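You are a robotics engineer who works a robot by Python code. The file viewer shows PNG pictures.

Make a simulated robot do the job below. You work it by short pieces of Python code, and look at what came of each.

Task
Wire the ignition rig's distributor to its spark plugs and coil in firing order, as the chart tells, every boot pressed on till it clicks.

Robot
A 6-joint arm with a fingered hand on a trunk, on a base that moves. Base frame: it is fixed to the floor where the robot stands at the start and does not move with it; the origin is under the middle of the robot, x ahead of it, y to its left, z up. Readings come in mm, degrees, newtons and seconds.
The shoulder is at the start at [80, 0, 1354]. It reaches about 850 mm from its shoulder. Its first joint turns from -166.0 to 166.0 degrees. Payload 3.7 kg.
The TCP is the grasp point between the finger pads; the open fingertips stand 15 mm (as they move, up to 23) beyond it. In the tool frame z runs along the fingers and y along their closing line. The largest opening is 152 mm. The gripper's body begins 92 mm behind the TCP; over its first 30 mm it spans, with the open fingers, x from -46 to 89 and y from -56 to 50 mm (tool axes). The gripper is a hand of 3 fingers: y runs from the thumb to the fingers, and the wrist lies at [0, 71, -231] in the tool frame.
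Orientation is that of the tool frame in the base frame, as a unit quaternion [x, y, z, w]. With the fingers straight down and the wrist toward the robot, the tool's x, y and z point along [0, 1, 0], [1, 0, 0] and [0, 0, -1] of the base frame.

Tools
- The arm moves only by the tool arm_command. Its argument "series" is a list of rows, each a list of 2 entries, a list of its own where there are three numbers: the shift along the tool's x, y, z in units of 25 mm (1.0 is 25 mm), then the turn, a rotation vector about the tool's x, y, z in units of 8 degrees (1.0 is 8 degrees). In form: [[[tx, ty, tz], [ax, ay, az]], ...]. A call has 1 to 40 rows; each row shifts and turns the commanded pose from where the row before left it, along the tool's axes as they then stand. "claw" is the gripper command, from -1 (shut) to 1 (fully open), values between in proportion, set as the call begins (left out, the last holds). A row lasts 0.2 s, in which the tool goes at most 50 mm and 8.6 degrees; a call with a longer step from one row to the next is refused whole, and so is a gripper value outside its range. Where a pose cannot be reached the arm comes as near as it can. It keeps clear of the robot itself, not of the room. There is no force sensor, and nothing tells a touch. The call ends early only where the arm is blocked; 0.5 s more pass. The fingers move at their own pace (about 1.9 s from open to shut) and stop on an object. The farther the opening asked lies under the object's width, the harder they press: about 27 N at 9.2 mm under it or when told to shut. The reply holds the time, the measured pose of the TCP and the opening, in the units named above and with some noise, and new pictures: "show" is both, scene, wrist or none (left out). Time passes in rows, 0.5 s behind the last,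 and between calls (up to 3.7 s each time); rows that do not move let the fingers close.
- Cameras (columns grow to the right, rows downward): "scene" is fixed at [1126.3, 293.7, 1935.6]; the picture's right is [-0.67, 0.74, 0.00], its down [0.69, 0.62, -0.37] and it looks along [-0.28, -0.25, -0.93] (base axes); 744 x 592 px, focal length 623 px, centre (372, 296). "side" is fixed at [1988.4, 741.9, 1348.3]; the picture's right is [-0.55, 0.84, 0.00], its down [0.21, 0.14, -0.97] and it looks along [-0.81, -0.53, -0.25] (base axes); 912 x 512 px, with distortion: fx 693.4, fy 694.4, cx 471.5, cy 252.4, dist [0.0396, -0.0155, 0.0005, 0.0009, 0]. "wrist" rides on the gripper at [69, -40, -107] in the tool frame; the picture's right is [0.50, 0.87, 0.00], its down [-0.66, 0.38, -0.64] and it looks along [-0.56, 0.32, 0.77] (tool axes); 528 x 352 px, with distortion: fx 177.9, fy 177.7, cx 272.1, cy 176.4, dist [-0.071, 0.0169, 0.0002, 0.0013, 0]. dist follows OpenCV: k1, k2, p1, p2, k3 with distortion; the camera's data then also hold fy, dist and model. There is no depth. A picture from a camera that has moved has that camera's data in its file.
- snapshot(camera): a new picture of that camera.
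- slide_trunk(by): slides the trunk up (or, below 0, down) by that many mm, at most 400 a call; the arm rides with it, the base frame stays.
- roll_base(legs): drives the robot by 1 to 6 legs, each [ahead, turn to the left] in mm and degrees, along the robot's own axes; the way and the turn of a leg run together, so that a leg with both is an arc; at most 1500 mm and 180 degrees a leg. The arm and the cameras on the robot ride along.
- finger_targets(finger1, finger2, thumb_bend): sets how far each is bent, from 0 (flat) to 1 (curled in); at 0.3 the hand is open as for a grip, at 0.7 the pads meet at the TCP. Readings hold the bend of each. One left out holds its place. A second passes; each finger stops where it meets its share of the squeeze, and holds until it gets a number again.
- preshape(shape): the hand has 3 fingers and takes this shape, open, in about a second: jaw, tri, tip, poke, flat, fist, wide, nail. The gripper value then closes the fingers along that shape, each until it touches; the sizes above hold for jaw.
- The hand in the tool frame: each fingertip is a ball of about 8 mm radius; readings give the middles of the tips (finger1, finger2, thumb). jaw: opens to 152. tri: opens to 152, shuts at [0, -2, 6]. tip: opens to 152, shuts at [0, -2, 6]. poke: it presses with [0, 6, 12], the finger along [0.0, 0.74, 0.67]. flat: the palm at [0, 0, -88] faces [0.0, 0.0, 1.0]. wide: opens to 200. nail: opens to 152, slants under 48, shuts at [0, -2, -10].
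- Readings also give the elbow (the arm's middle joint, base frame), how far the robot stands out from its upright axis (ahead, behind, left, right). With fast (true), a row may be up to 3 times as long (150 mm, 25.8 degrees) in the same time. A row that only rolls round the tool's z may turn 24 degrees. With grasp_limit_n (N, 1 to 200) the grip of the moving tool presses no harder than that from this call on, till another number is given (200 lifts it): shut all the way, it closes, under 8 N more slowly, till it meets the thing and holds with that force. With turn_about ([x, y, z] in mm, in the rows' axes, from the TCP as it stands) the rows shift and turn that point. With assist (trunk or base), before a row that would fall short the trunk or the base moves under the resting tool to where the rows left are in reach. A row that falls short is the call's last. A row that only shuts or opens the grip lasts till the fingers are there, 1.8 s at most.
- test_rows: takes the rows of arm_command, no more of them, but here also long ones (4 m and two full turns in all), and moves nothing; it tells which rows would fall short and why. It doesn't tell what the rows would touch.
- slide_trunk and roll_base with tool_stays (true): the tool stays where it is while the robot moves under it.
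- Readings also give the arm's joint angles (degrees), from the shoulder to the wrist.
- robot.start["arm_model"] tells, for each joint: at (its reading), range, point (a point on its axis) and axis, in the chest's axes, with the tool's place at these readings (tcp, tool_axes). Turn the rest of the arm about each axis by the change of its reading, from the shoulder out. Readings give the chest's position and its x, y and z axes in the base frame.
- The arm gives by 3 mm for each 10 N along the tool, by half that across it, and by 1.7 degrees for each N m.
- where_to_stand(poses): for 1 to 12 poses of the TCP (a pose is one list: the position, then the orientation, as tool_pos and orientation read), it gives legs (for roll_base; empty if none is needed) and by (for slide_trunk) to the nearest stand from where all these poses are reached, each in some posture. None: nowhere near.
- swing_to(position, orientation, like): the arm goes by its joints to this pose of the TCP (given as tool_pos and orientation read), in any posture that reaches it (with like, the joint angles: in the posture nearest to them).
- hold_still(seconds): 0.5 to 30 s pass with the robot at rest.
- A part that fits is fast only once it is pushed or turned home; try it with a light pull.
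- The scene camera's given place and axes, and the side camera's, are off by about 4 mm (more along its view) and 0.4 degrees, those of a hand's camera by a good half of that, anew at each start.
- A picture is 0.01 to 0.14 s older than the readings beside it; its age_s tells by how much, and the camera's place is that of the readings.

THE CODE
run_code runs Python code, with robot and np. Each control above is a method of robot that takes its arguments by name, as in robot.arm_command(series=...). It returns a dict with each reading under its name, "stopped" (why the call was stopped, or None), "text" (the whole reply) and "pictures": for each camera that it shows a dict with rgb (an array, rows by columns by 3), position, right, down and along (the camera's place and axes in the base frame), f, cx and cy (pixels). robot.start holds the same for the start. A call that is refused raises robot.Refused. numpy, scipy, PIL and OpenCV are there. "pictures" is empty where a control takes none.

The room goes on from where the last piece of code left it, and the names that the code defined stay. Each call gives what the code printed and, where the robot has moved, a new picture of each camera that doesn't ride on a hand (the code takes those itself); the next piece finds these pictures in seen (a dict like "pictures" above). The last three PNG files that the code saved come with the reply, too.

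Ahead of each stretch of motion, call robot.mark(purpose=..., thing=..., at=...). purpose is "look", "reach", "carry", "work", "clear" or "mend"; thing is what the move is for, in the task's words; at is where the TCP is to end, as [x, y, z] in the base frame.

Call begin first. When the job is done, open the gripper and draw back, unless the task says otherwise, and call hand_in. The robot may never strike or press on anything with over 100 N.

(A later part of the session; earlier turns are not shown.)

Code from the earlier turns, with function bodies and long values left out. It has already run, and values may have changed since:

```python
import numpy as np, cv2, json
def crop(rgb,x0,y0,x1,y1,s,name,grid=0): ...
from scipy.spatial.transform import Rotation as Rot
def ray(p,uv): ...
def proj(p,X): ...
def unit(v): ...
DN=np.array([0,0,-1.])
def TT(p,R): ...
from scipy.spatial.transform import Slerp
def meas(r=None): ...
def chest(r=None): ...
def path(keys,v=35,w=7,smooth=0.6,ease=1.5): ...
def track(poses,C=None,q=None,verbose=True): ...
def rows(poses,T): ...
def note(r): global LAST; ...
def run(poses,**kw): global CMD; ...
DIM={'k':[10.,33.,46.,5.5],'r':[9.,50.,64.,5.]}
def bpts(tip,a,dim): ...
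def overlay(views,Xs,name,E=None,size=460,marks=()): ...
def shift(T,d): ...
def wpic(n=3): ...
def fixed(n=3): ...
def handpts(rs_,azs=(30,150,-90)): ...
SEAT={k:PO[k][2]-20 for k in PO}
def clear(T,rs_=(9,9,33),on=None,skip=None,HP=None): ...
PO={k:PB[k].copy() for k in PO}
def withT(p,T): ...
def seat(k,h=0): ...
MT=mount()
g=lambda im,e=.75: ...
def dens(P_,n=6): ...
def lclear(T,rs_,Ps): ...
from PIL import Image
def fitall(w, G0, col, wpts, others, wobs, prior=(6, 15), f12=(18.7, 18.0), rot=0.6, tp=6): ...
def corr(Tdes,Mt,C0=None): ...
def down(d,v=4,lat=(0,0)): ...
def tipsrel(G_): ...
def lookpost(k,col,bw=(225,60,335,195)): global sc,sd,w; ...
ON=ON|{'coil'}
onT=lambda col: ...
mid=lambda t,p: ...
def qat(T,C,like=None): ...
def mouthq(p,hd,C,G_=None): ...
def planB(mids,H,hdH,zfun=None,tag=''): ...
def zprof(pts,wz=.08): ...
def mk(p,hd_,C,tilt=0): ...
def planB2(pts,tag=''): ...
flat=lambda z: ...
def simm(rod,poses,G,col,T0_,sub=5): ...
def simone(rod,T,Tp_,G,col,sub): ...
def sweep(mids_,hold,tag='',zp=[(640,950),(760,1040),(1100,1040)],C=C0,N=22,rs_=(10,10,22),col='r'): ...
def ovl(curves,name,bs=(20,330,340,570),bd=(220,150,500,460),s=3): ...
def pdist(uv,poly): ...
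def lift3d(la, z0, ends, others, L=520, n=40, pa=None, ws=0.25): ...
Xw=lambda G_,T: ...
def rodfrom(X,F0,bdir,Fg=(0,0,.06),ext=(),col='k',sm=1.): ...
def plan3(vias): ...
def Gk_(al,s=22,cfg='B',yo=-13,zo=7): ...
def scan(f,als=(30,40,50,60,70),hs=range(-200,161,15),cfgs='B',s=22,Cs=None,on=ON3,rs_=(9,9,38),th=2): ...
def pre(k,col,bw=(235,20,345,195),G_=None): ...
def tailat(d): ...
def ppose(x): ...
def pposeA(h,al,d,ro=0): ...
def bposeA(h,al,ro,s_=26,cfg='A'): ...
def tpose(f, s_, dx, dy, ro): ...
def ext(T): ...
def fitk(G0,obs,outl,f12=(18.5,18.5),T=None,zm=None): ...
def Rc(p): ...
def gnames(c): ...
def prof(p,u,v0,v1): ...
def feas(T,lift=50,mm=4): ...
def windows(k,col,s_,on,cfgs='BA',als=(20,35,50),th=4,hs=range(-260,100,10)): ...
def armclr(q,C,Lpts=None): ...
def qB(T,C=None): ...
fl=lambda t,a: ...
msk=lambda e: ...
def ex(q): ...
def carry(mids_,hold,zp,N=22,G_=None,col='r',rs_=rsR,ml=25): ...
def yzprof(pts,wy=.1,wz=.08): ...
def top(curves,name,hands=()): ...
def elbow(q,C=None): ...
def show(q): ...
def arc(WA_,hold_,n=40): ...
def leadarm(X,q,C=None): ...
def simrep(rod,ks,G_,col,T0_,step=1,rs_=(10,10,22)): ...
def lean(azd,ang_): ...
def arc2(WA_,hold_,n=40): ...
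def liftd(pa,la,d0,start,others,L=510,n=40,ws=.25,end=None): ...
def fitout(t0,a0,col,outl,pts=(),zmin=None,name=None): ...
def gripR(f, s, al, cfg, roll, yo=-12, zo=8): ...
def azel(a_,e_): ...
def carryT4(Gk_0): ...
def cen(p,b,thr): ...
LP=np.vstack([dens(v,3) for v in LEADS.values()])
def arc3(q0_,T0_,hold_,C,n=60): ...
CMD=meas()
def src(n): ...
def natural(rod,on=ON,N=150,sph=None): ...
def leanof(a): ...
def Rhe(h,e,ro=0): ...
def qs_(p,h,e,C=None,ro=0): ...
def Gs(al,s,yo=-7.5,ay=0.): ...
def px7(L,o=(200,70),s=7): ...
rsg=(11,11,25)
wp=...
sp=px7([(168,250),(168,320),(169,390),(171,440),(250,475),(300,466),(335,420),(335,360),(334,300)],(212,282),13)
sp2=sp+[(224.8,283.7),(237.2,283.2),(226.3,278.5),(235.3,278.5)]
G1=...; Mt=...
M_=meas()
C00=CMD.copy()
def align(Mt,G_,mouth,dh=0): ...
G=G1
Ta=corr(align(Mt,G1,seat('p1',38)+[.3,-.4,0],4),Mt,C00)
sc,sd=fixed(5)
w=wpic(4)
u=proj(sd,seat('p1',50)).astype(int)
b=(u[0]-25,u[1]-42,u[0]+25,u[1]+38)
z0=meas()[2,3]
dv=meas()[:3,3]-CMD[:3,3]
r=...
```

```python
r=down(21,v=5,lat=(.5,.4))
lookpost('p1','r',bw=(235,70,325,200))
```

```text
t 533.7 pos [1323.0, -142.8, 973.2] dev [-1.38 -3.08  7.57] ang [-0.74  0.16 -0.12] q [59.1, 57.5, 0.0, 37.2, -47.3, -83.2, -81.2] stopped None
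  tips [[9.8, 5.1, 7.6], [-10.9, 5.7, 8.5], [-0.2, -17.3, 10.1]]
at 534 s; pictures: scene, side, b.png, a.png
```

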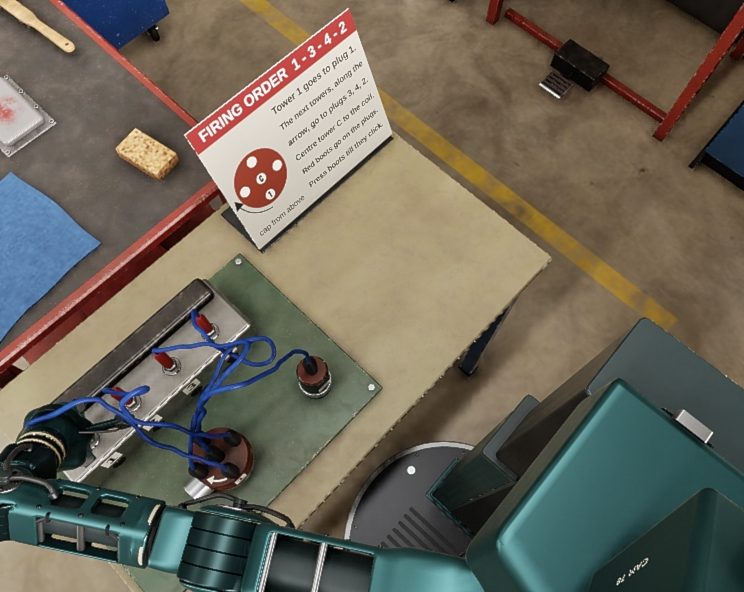

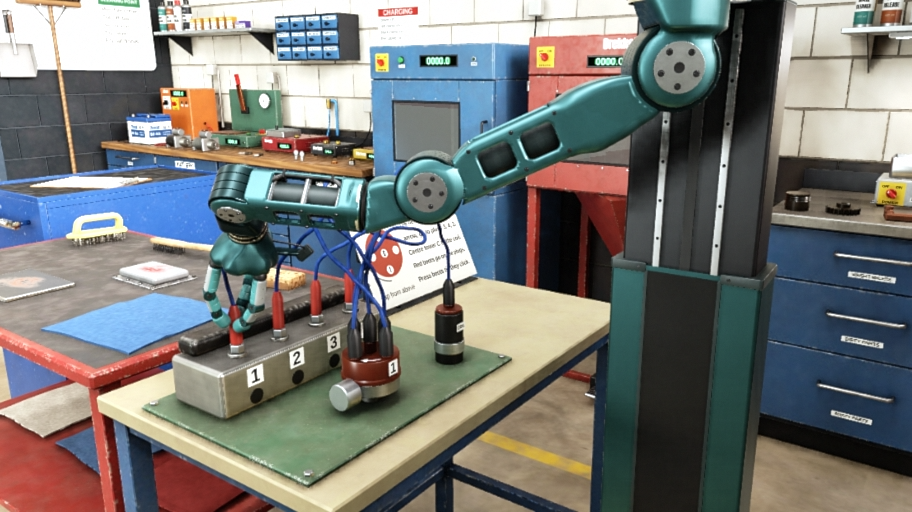

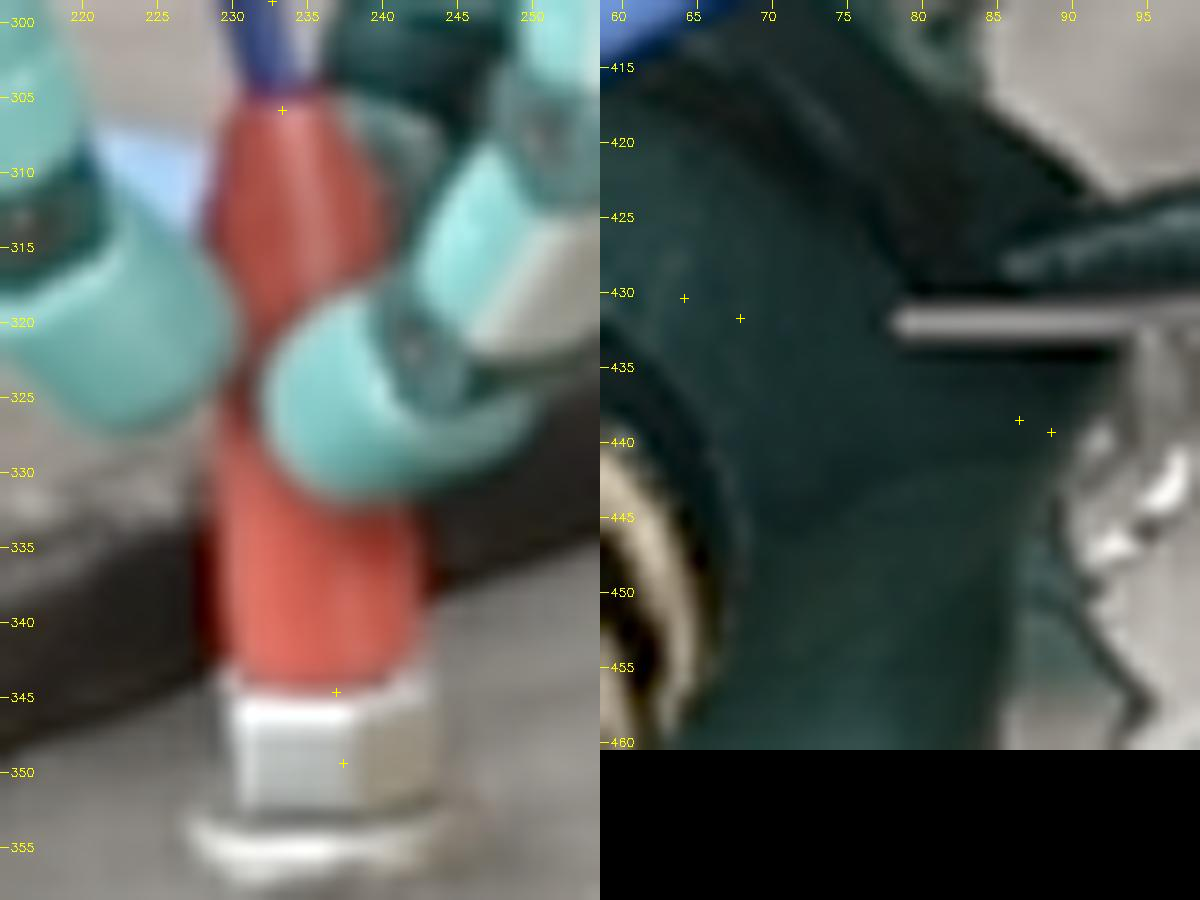

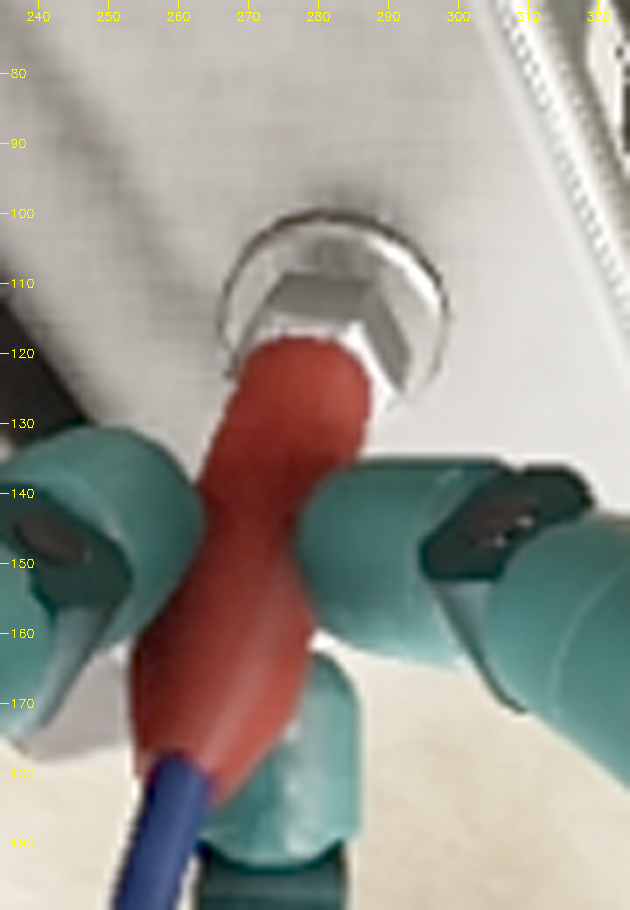

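```python
def cmpr(name='b.png',n=8):
    global sc,sd
    sc,sd=fixed(n); ims=[]
    for k in ('p1','p2','p3','p4'):
        c=proj(sd,seat(k,25)); sc_=np.linalg.norm(proj(sd,seat(k,65))-proj(sd,seat(k,0)))/65
        s=9/sc_; A=np.array([[s,0,150-s*c[0]],[0,s,500-s*c[1]]]); im=cv2.warpAffine(np.ascontiguousarray(g(sd['rgb'],.8)),A,(300,950),flags=cv2.INTER_CUBIC)
        for h in (0,65.4,-20):
            q_=A@np.r_[proj(sd,seat(k,h)),1]; cv2.drawMarker(im,tuple(q_.astype(int).tolist()),(255,255,0),0,13,1)
        ims.append(im)
    Image.fromarray(np.hstack(ims)).save(name)
cmpr(); print({k:(PO[k],SEAT[k]) for k in PO if k[0]=='p'})
```

```text
{'p1': (array([1321.29, -145.51,  958.88]), 927.0), 'p2': (array([1236.36, -143.17,  958.47]), 927.0), 'p3': (array([1152.15, -140.87,  958.37]), 927.0), 'p4': (array([1068.  , -137.49,  957.45]), 927.0)}
at 534 s; pictures: b.png
```

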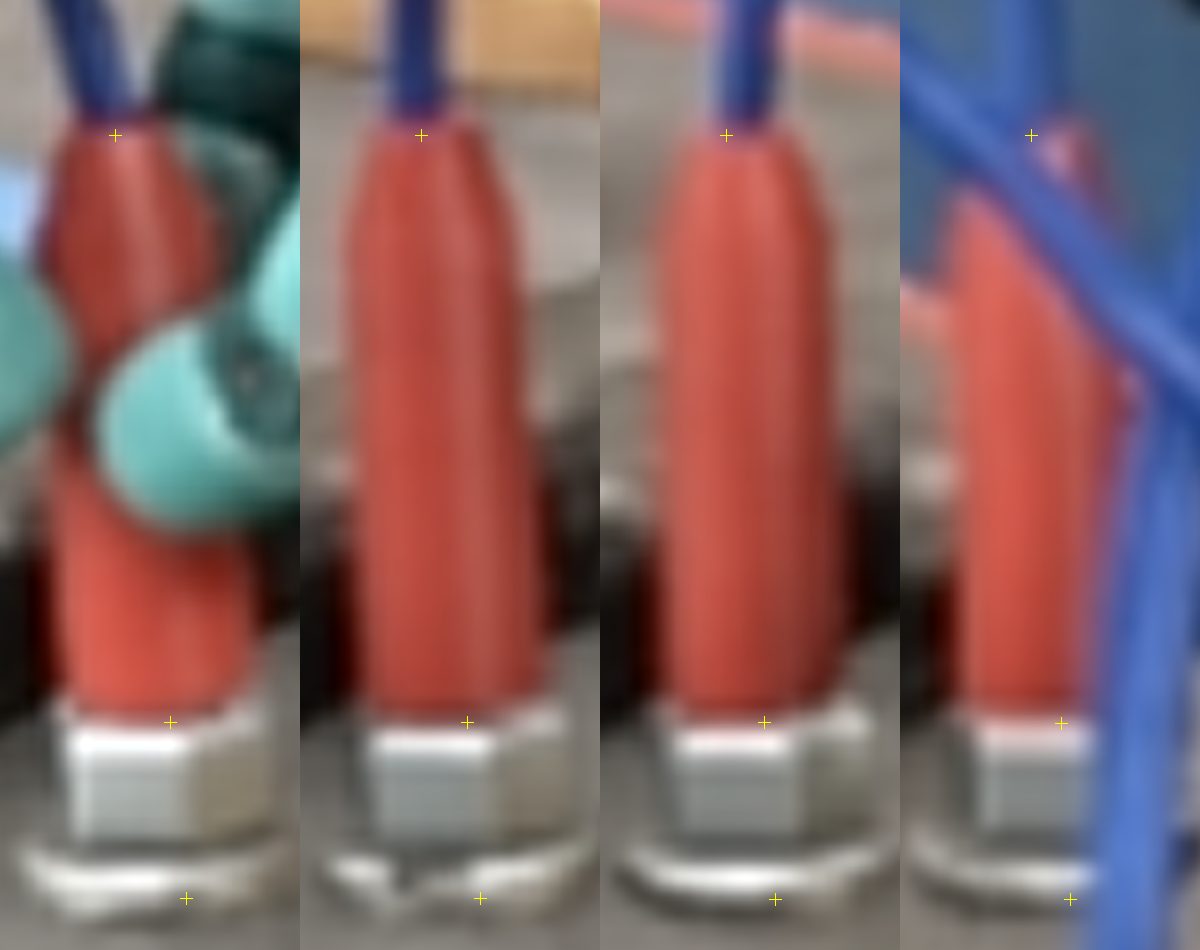

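```python
old=sd
r=down(4.5,v=3)
cmpr()
```

```text
t 534.7 pos [1323.0, -143.2, 973.8] dev [-1.38 -3.48 12.67] ang [-0.89  0.08 -0.37] q [59.1, 57.8, 0.0, 35.8, -47.5, -82.5, -80.3] stopped None
  tips [[10.2, 5.9, 6.1], [-11.0, 6.1, 6.8], [0.2, -17.4, 9.2]]
at 535 s; pictures: scene, side, b.png
```

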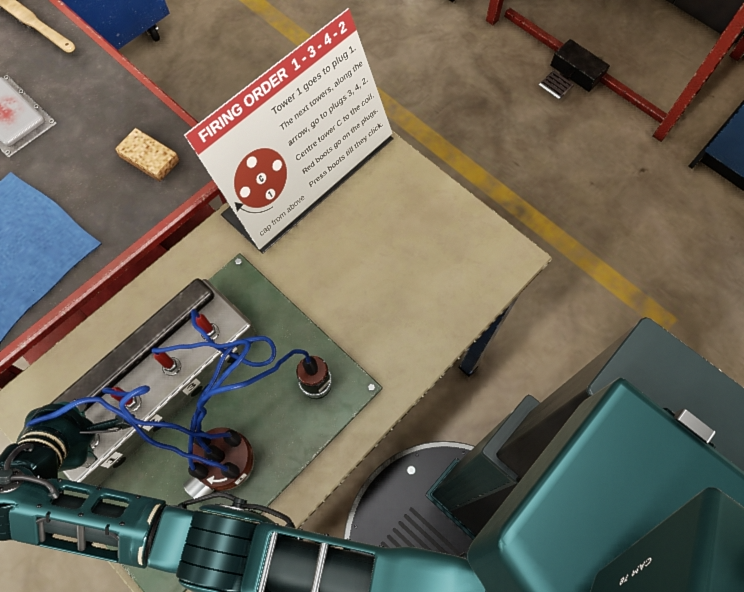

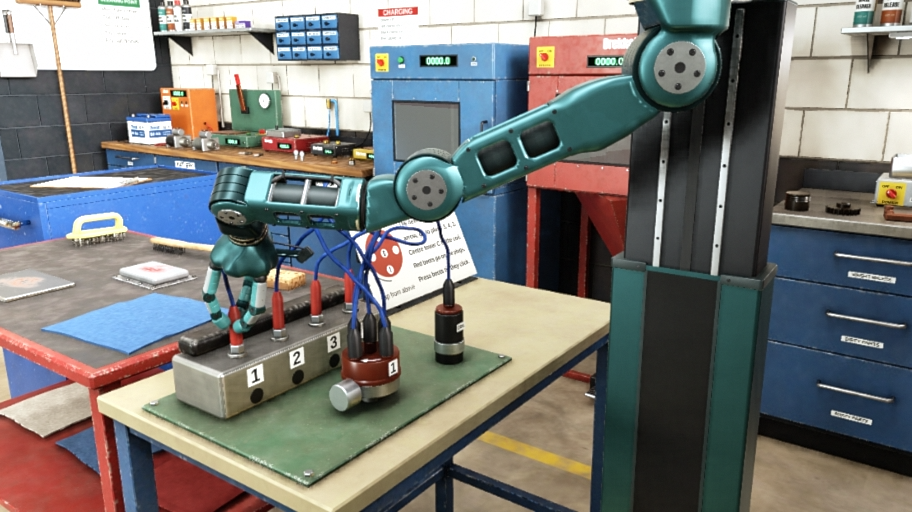

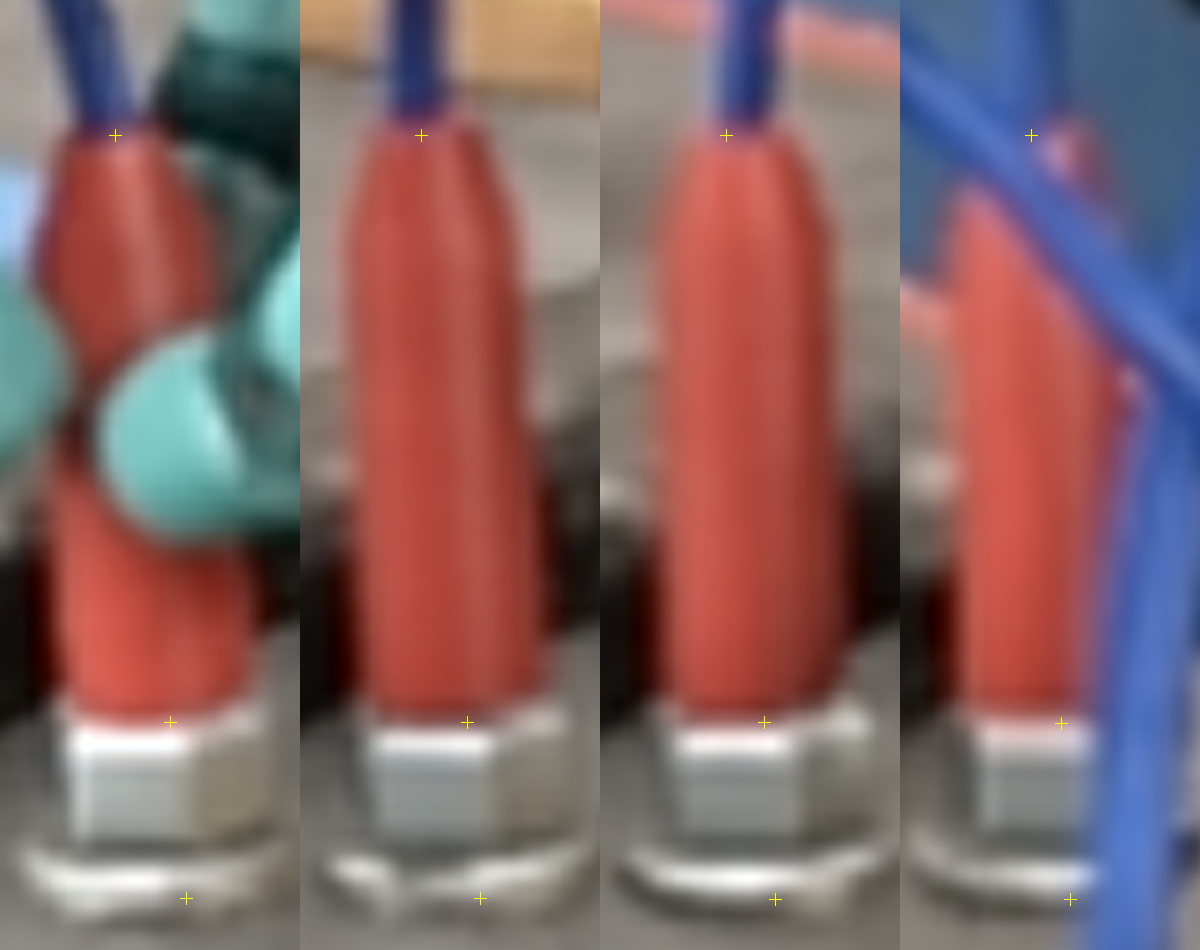

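```python
robot.mark(purpose='work',thing='check the red boot on plug 1 with a light pull',at=meas()[:3,3].round().tolist())
r=down(-16.5,v=5,lat=(-.3,-.4))
cmpr()
```

```text
t 536.0 pos [1322.9, -143.3, 974.7] dev [-1.18 -3.18 -2.93] ang [ 0.09  0.18 -0.31] q [59.3, 56.9, 0.0, 39.2, -46.8, -84.4, -82.7] stopped None
  tips [[10.5, 6.0, 7.2], [-10.4, 6.2, 8.5], [-0.5, -17.2, 8.8]]
at 536 s; pictures: scene, side, b.png
```

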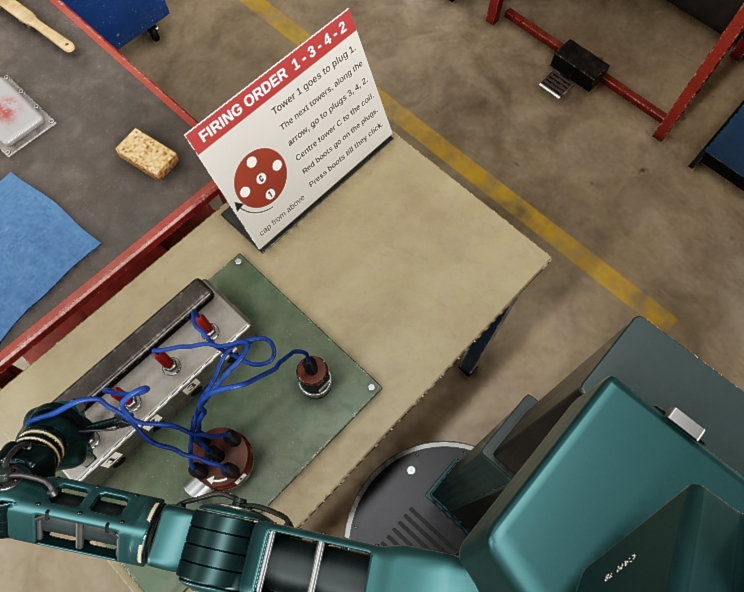

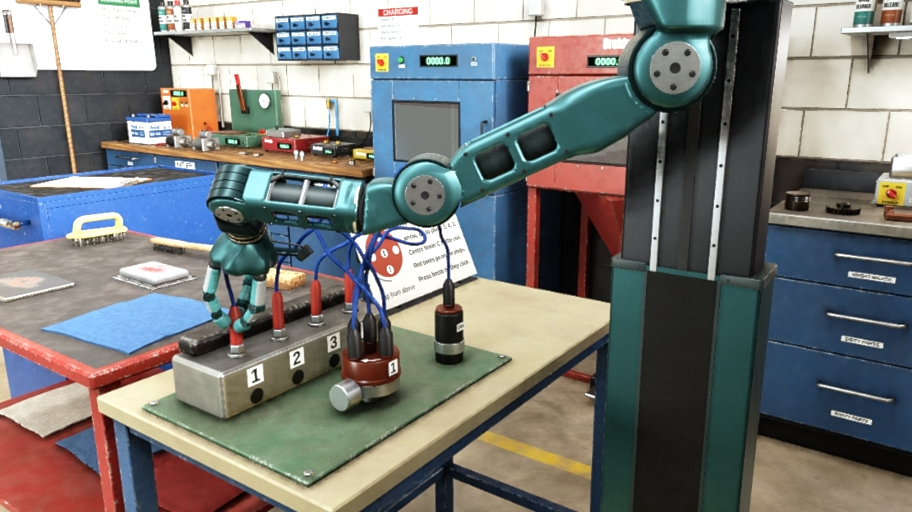

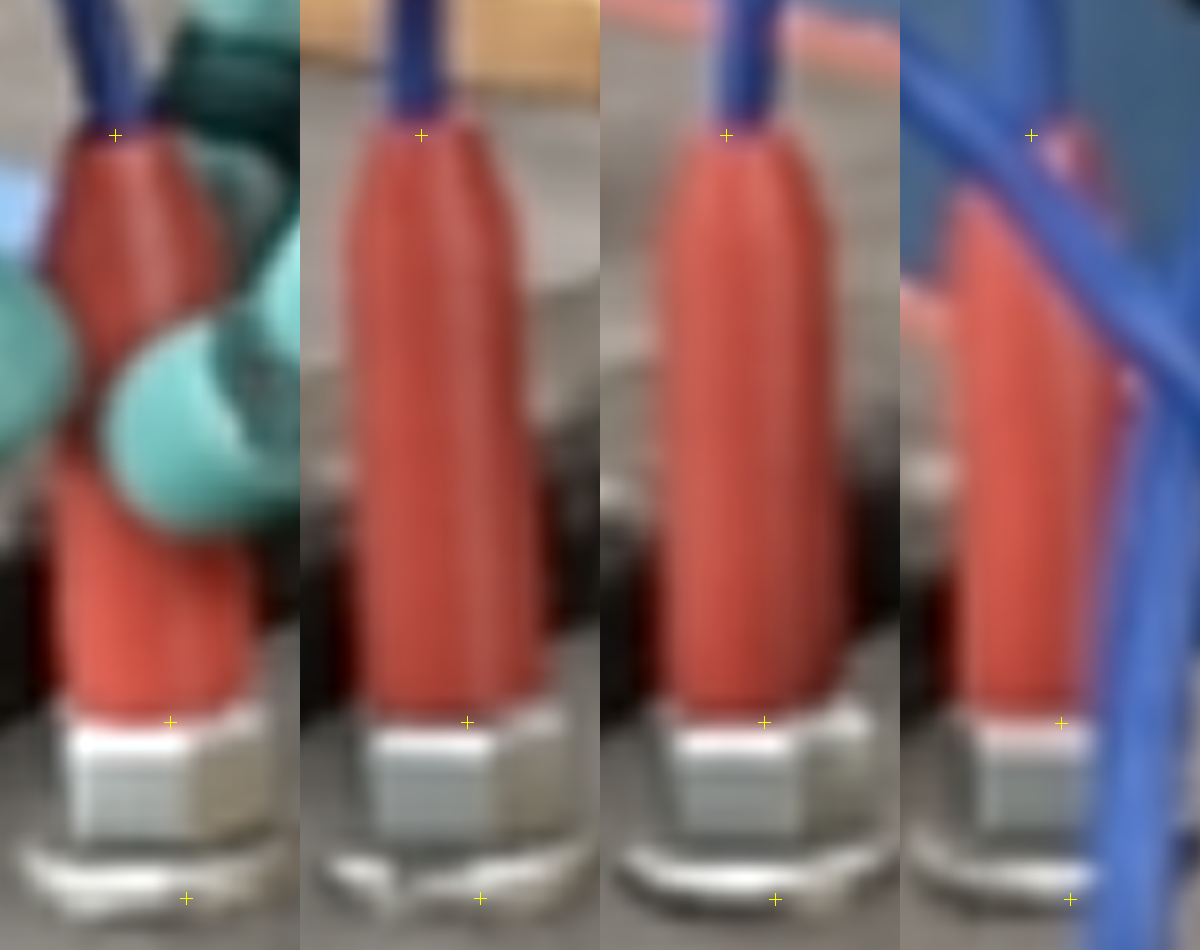

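```python
sc,sd=fixed(16); w=wpic(6)
ims=[]
for k in ('p1','p2','p3','p4'):
    c=proj(sd,seat(k,25)); sc_=np.linalg.norm(proj(sd,seat(k,65))-proj(sd,seat(k,0)))/65
    s=9/sc_; A=np.array([[s,0,150-s*c[0]],[0,s,500-s*c[1]]]); Y=cv2.cvtColor(sd['rgb'],cv2.COLOR_RGB2GRAY)
    im=cv2.warpAffine(Y,A,(300,950),flags=cv2.INTER_CUBIC); im=np.clip((im.astype(float)-30)*1.6,0,255).astype(np.uint8); im=cv2.cvtColor(im,cv2.COLOR_GRAY2RGB)
    for h in (0,65.4,-20):
        q_=A@np.r_[proj(sd,seat(k,h)),1]; cv2.drawMarker(im,tuple(q_.astype(int).tolist()),(255,255,0),0,13,1)
    ims.append(im)
Image.fromarray(np.hstack(ims)).save('b.png')
crop(g(w['rgb'],.75),0,0,528,352,2,'a.png',40)
crop(g(sc['rgb'],.75),0,360,260,520,5,'c.png',20)
```

```text
at 536 s; pictures: b.png, a.png, c.png
```

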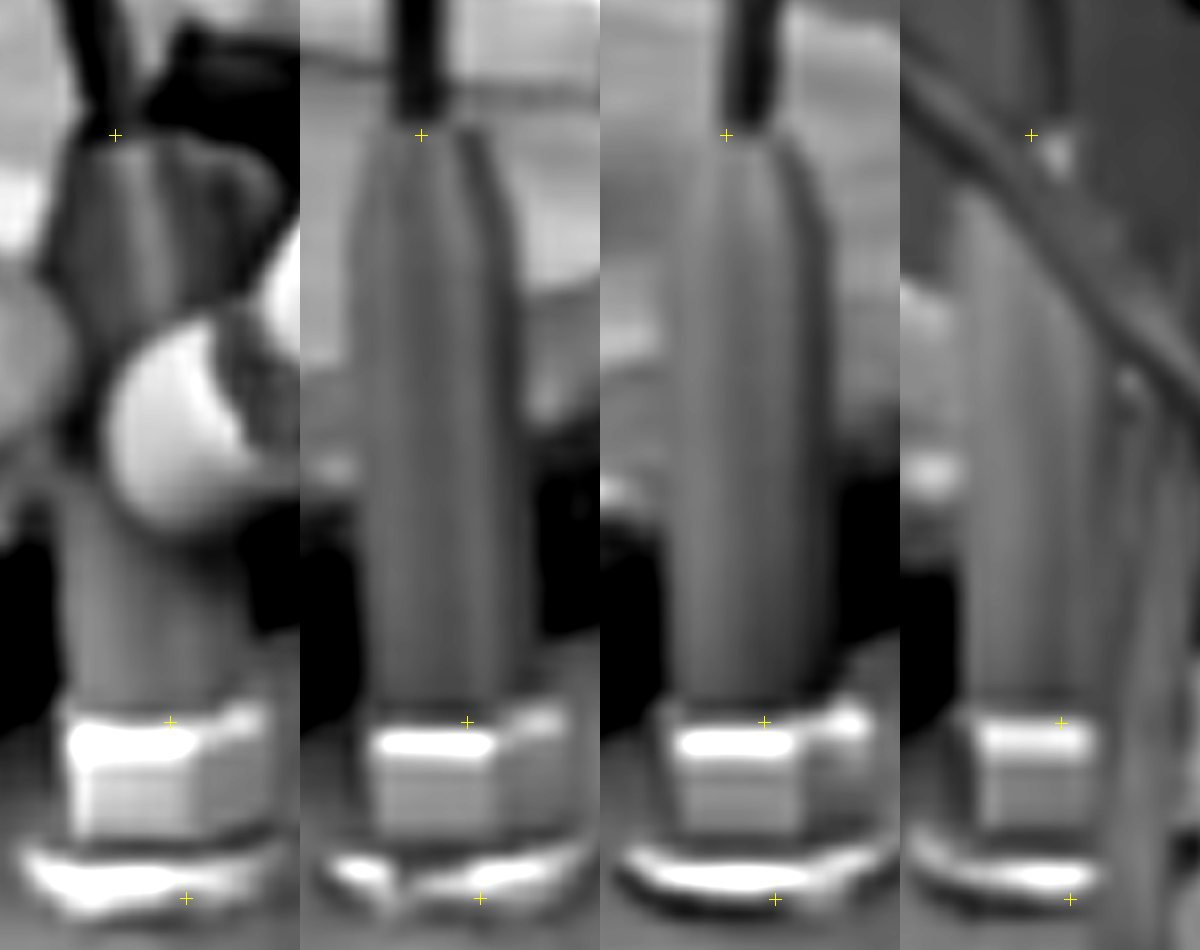

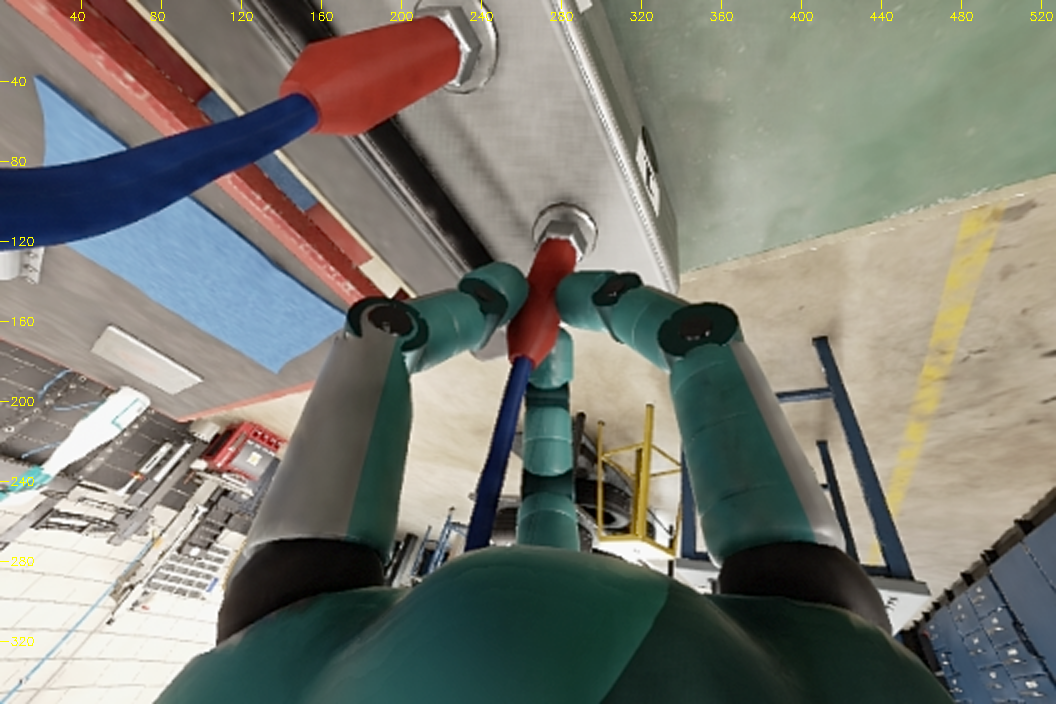

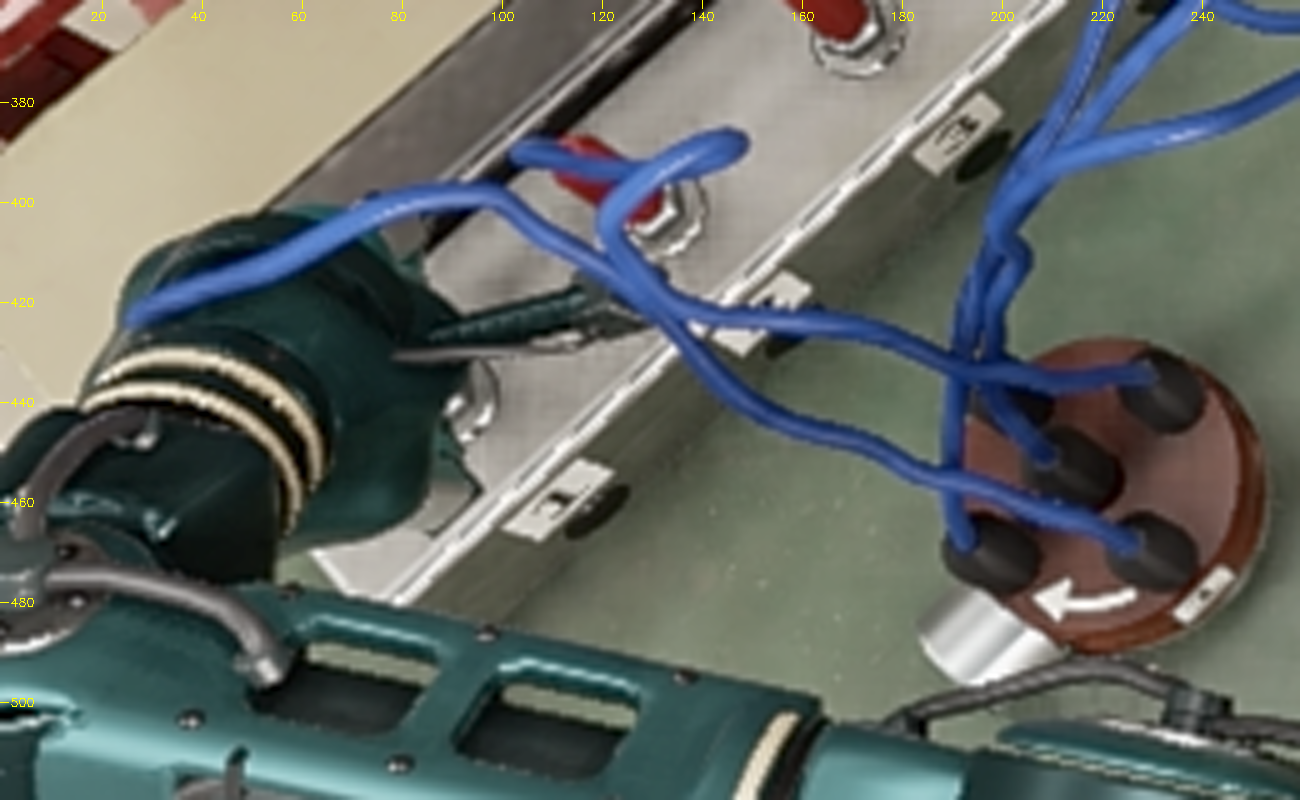

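```python
crop(g(w['rgb'],.8),130,0,310,140,7,'a.png',10)
la=[(226,468),(212,463),(198,457),(186,454),(172,447),(158,444),(146,438),(137,428),(126,417),(114,410),(104,404),(97,398),(84,399),(72,402),(58,411),(44,416),(32,419),(25,424)]
n0=np.array([*PO['T1'][:2],SEAT['T1']+46.1]); n1=seat('p1',65.4)
o=sc['position']
# heights guessed, then fitted to the lead's length and to its points in the side and wrist pictures
u=proj(sd,np.array([1260,-50,1080.])).astype(int); crop(g(sd['rgb'],.8),u[0]-110,u[1]-100,u[0]+110,u[1]+100,5,'b.png',20)
Mx=meas(); print(Mx, [ (Mx[:3,:3]@np.array(x)+Mx[:3,3]).round() for x in ([73,-42,-111],[0,0,-125],[0,71,-231])])
```

```text
[[  -0.48    0.88    0.04 1322.9 ]
 [   0.84    0.47   -0.28 -143.3 ]
 [  -0.26   -0.1    -0.96  974.7 ]
 [   0.      0.      0.      1.  ]] [array([1247.,  -71., 1067.]), array([1318., -108., 1095.]), array([1377.,  -46., 1189.])]
at 536 s; pictures: a.png, b.png
```

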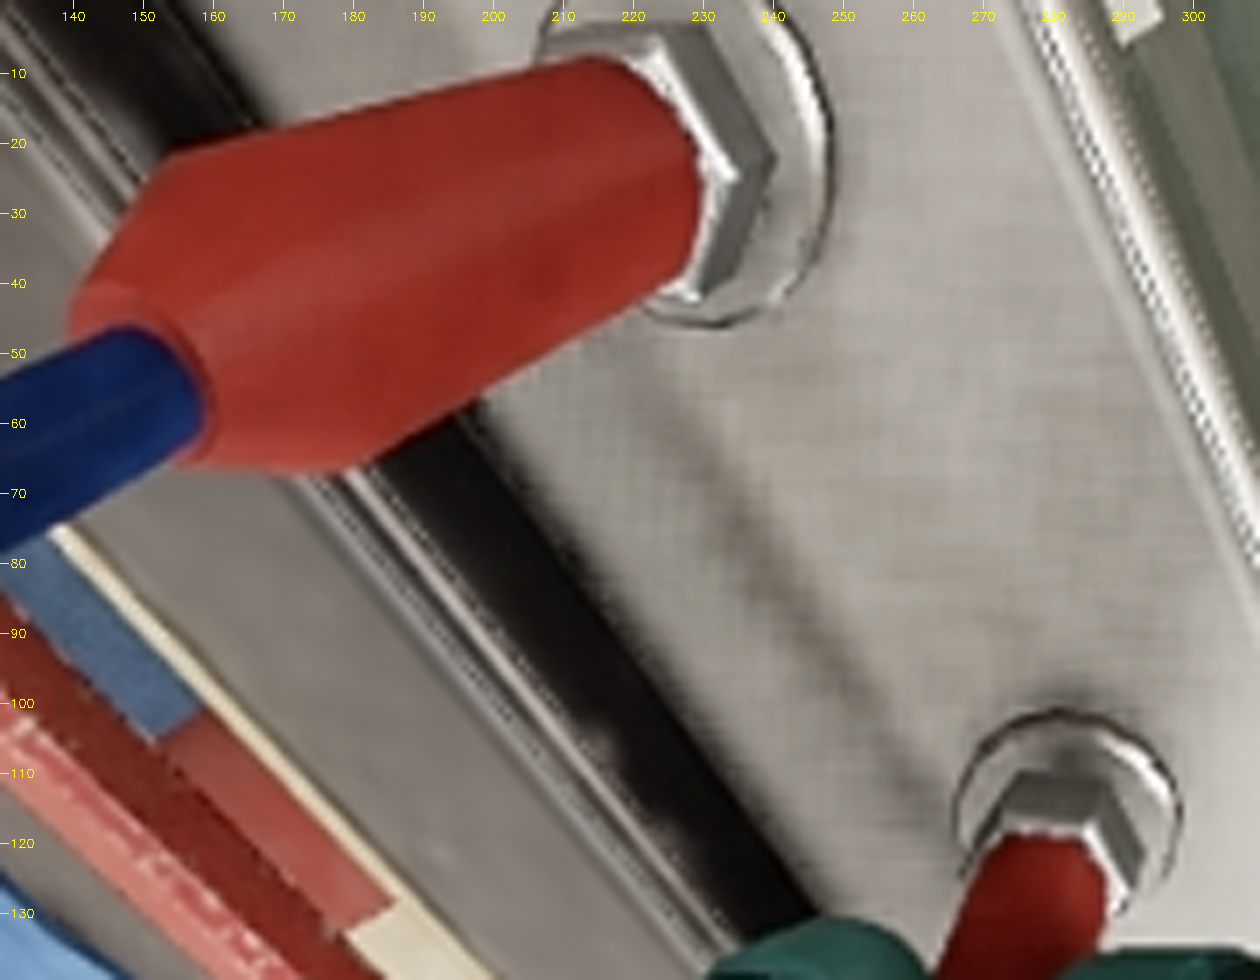

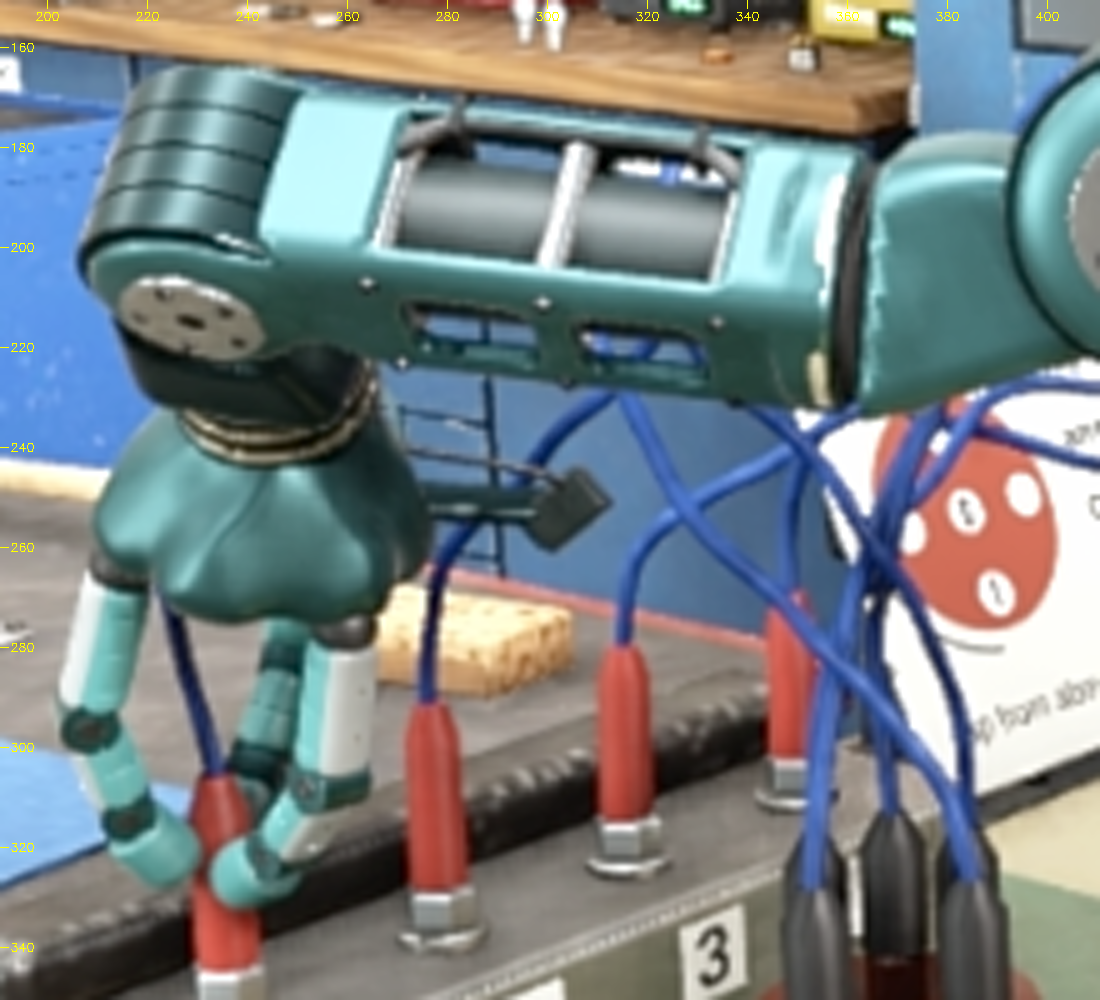

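```python
def dz(u,z):
    o,v=ray(sc,u); v=unit(v); return (z-o[2])/v[2]
l_=np.array(la,float); s_=np.r_[0,np.cumsum(np.linalg.norm(np.diff(l_,axis=0),axis=1))]; s_/=s_[-1]
zz=np.interp(s_,[0,.15,.3,.5,.65,.85,1],[962,1010,1050,1120,1160,1170,1130])
d0=np.interp(np.linspace(0,1,20),s_,[dz(u,z) for u,z in zip(la,zz)])
sidep=[(380,308),(372,298),(360,285),(348,270),(334,258),(325,247),(316,230),(311,220)]
Xp=liftd(sc,la[1:],d0,n0,[(sd,sidep,.7)],L=510-75,end=np.array([1326,-156,1066.]))
X5=dens(np.vstack([Xp,[1323,-150,1025],n1]),3)
ovl([X5],'a.png',bs=(0,330,320,570),bd=(160,120,500,440))
ON2=list(ON)+['p1'] if 'p1' not in ON else list(ON); print(type(ON),ON2)
rso=(38,38,38)
Re=Rhe(-78,-62)
keys=[CMD,shift(CMD,[7,16,14]),shift(CMD,[26,48,28]),TT(CMD[:3,3]+[62,100,52],Slerp([0,1],Rot.from_matrix([CMD[:3,:3],Re]))(.5).as_matrix()),TT([1425,30,1075],Re)]
plo=path(keys,v=26,w=5,smooth=.4)
for T in plo:
    HP=handpts(rso); P_=HP[:,:3]@T[:3,:3].T+T[:3,3]; D=np.linalg.norm(P_[:,None]-X5[None],axis=2).min(1)-HP[:,3]-3.5
    print(T[:3,3].round(),[int(D[HP[:,4]==i].min()) for i in range(6)],clear(T,rso,on=ON2),lclear(T,rso,LP),armclr(qB(T),chest(),np.vstack([LP,X5])))
print(clear(CMD,rso,on=ON2),lclear(CMD,rso,LP),lclear(CMD,rso,X5)); track(plo); print(clear(plo[-1],(84,84,84),on=ON2),lclear(plo[-1],(84,84,84),np.vstack([LP,X5])))
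```

```text
len 435 cost 7.4 [[1200, 61, 959], [1210, 38, 1013], [1219, 23, 1034], [1224, 7, 1054], [1234, -8, 1070], [1236, -24, 1087], [1234, -41, 1106], [1234, -54, 1127], [1237, -67, 1146], [1242, -79, 1162], [1257, -88, 1168], [1276, -94, 1164], [1295, -106, 1156], [1316, -125, 1137]] [1326. -156. 1066.]
<class 'set'> ['p3', 'p2', 'T3', 'T1', 'T4', 'T2', 'C', 'p4', 'coil', 'p1']
[1327. -134.  983.] [41, 25, 19, -1, 31, 18] (11.8, 'p1', 'th') 21.2 (69, 176)
[1335. -118.  994.] [54, 35, 9, 8, 50, 7] (6.4, 'p1', 'th') 27.8 (89, 179)
[1346.  -99. 1002.] [73, 51, 17, 25, 72, 12] (14.7, 'p1', 'th') 35.8 (111, 181)
[1358.  -81. 1011.] [94, 70, 36, 40, 95, 28] (34.4, 'p1', 'th') 45.7 (135, 185)
[1370.  -63. 1019.] [116, 89, 57, 60, 120, 51] (56.7, 'p1', 'th') 65.0 (155, 190)
[1382.  -45. 1027.] [136, 109, 74, 81, 145, 76] (79.2, 'p1', 'th') 88.1 (175, 197)
[1393.  -27. 1038.] [154, 126, 78, 102, 169, 100] (101.7, 'p1', 'th') 102.0 (193, 205)
Traceback (most recent call last):
  File "code430", line 17, in <module>
    print(T[:3,3].round(),[int(D[HP[:,4]==i].min()) for i in range(6)],clear(T,rso,on=ON2),lclear(T,rso,LP),armclr(qB(T),chest(),np.vstack([LP,X5])))
                                                                                                            ~~~~~~^^^^^^^^^^^^^^^^^^^^^^^^^^^^^^^^^^
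  File "code305", line 8, in armclr
    T,ps,_=fk(q,True); T=C@T; ps=ps@C[:3,:3].T+C[:3,3]; wr=T[:3,:3]@[0,71,-231]+T[:3,3]; X=np.array([ps[2]*(1-t)+wr*t for t in np.linspace(0,1,8)])
           ~~^^^^^^^^
  File "code5", line 23, in fk
    R=Rot.from_rotvec(a*np.radians(q[i]-Q0[i])).as_matrix(); M=np.eye(4); M[:3,:3]=R; M[:3,3]=PT[i]-R@PT[i]; T=T@M
                                   ~^^^
TypeError: 'NoneType' object is not subscriptable
at 536 s; pictures: a.png
```

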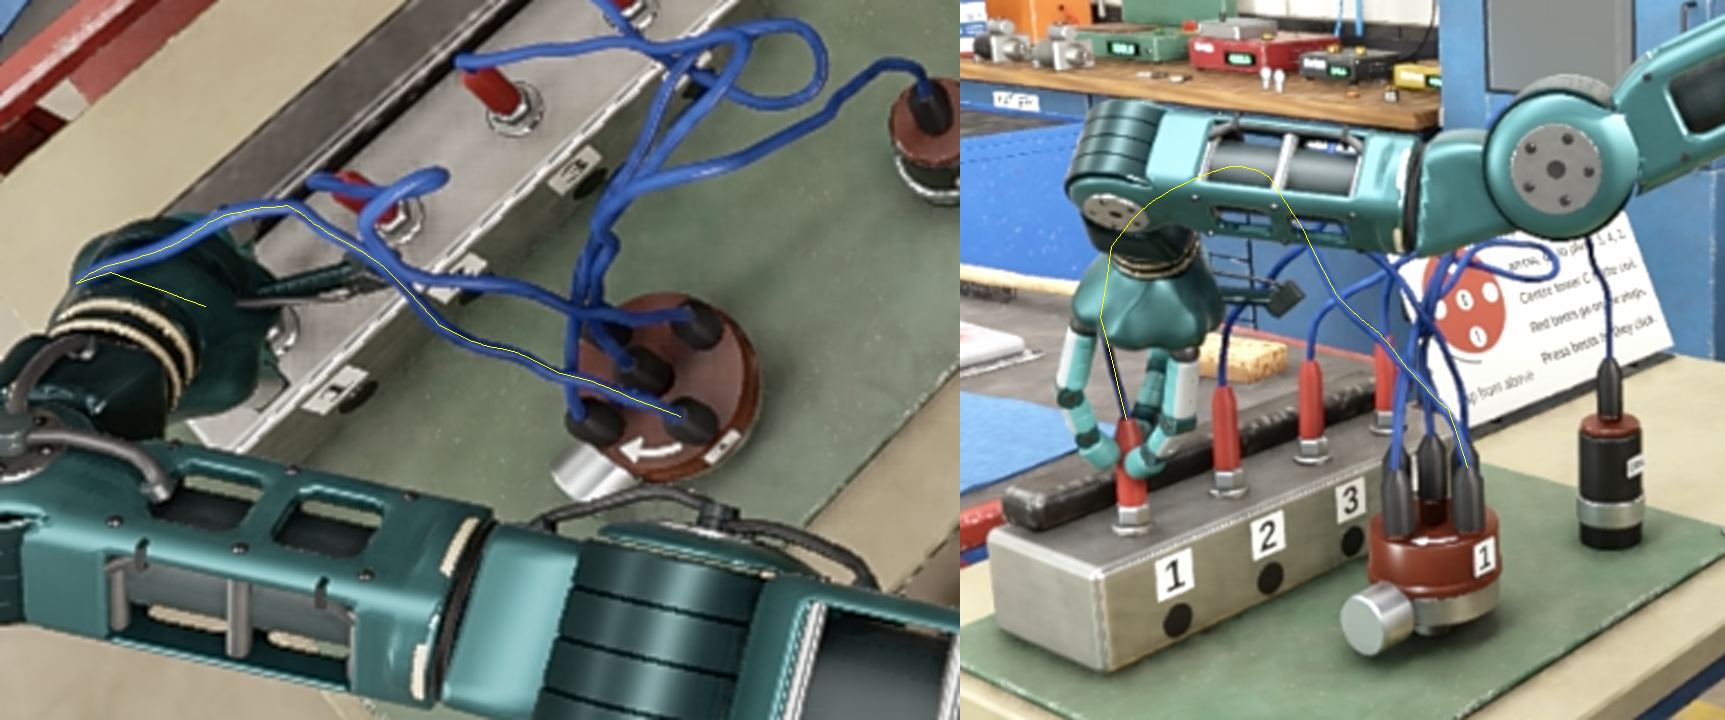

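```python
ON2=set(ON)|{'p1'}
Re=Rhe(-66,-48); sl=Slerp([0,1],Rot.from_matrix([CMD[:3,:3],Re]))
keys=[CMD,shift(CMD,[9,17,6]),TT(CMD[:3,3]+[32,46,16],sl(.06).as_matrix()),TT(CMD[:3,3]+[66,98,34],sl(.45).as_matrix()),TT([1425,25,1035],Re)]
plo=path(keys,v=24,w=5,smooth=.4)
print(clear(CMD,(45,45,45),on=ON2),lclear(CMD,(45,45,45),LP),lclear(CMD,(45,45,45),X5))
for i,T in enumerate(plo):
    rr=min(84,45+9*(i+2)); rso=(rr,)*3
    HP=handpts(rso); P_=HP[:,:3]@T[:3,:3].T+T[:3,3]; D=np.linalg.norm(P_[:,None]-X5[None],axis=2).min(1)-HP[:,3]-3.5; q=qB(T)
    print(T[:3,3].round(),[int(D[HP[:,4]==j].min()) for j in range(6)],clear(T,rso,on=ON2),clear(T,(45,45,45),on=ON2)[0],lclear(T,rso,LP),None if q is None else armclr(q,chest(),np.vstack([LP,X5])))
track(plo); print(robot.test_rows(series=rows(plo,CMD))['text'])
```

```text
(21.6, 'p2', 'th') 17.6 -3.5
[1328. -133.  980.] [67, 28, 31, 0, 32, 19] (20.4, 'p2', 'th') 17.2 18.9 (69, 175)
[1339. -116.  986.] [87, 44, 33, 14, 53, 12] (24.4, 'p2', 'th') 5.6 23.0 (91, 176)
[1353.  -97.  992.] [101, 65, 28, 34, 77, 17] (25.2, 'p1', 'th') 11.5 34.6 (114, 178)
[1366.  -79.  999.] [111, 84, 28, 54, 102, 30] (25.4, 'p1', 'th') 30.2 49.1 (139, 179)
[1379.  -60. 1006.] [124, 105, 39, 75, 128, 48] (36.5, 'p1', 'th') 52.4 67.5 (160, 183)
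[1391.  -40. 1012.] [139, 127, 56, 89, 154, 69] (54.6, 'p1', 'th') 75.5 86.6 (180, 190)
[1402.  -20. 1019.] [155, 149, 74, 102, 178, 90] (76.1, 'p1', 'th') 99.1 103.8 (198, 199)
[1412.    0. 1026.] [173, 170, 82, 118, 197, 110] (98.5, 'p1', 'th') 122.7 110.4 (211, 211)
[1422.   18. 1033.] [190, 187, 94, 135, 216, 129] (118.3, 'T2', 'th') 130.2 117.7 (225, 206)
[1425.   25. 1035.] [197, 194, 99, 141, 223, 136] (120.2, 'T2', 'th') 133.0 119.9 (230, 203)
rows 10 maxstep 8.4 minmarg 10.0 end [  36.1    29.18    0.     99.31  -57.42 -105.01  -72.18]
every row is in reach
fingertips at the last pose, as now bent (base frame): [[1429.0, 28.0, 1022.0], [1436.0, 13.0, 1036.0], [1411.0, 10.0, 1028.0]]
at 536 s; pictures: scene, side
```

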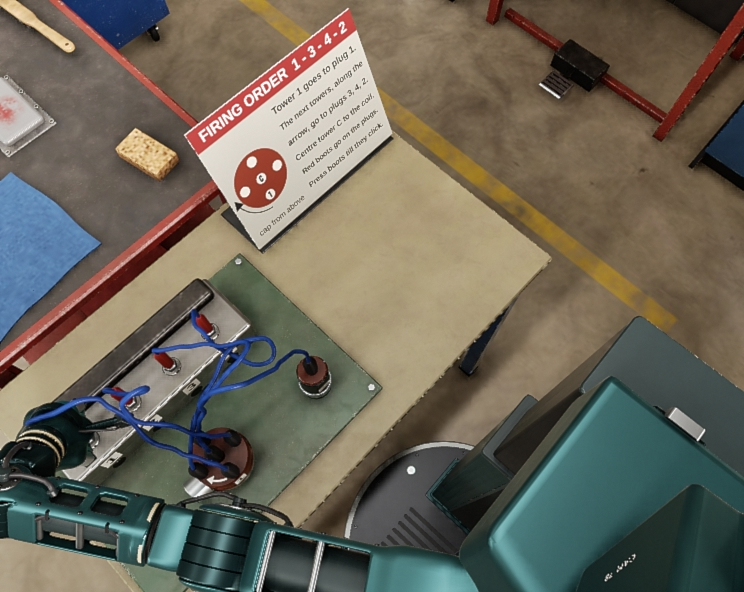

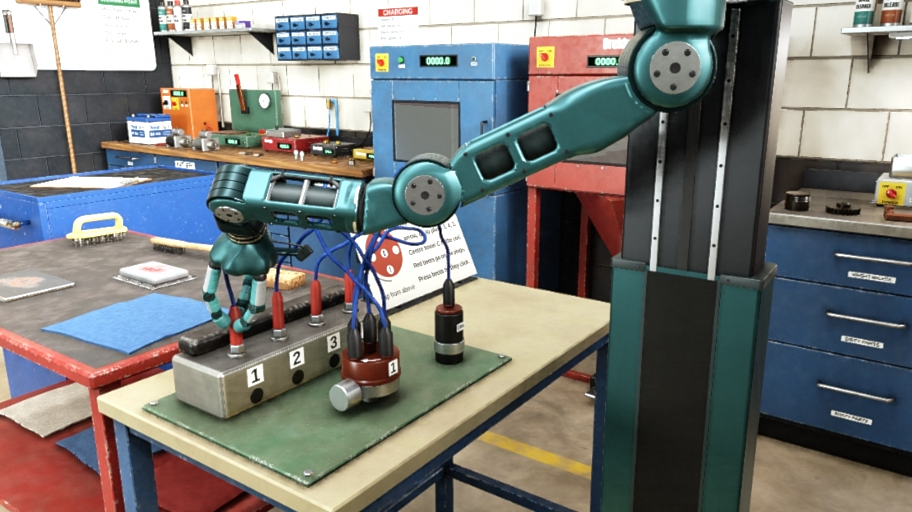

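```python
robot.mark(purpose='clear',thing='red boot on plug 1',at=plo[-1][:3,3].round().tolist())
r=robot.finger_targets(finger1=.54,finger2=.54,thumb_bend=.54); note(r); print(r['fingertips'])
assert min(np.hypot(*np.array(r['fingertips'])[:,:2].T))>30
r=run(plo,claw=1); print(r['fingertips'],r['gripper_width'])
ON=ON2
cmpr('b.png',12); w=wpic(4)
crop(g(w['rgb'],.75),0,0,528,352,2,'a.png',40)
ovl([],'c.png',bs=(20,280,350,520),bd=(160,140,500,440))
```

```text
t 537.3 pos [1322.8, -143.1, 976.3] dev [-1.28 -2.98 -1.33] ang [ 0.04  0.1  -0.14] q [59.2, 57.0, 0.0, 39.2, -46.7, -84.4, -82.8] stopped None
[[33.5, 18.4, 6.1], [-33.6, 18.9, 6.2], [-0.4, -38.7, 6.5]]
t 539.7 pos [1423.7, 21.2, 1034.1] dev [-1.3 -3.8 -0.9] ang [-0.27  0.25  0.02] q [36.3, 29.0, 0.0, 98.8, -57.3, -104.3, -71.8] stopped None
[[72.5, 41.9, 5.6], [-71.5, 42.0, 6.5], [-0.2, -83.8, 5.3]] 149.7
at 540 s; pictures: scene, side, b.png, a.png, c.png
```

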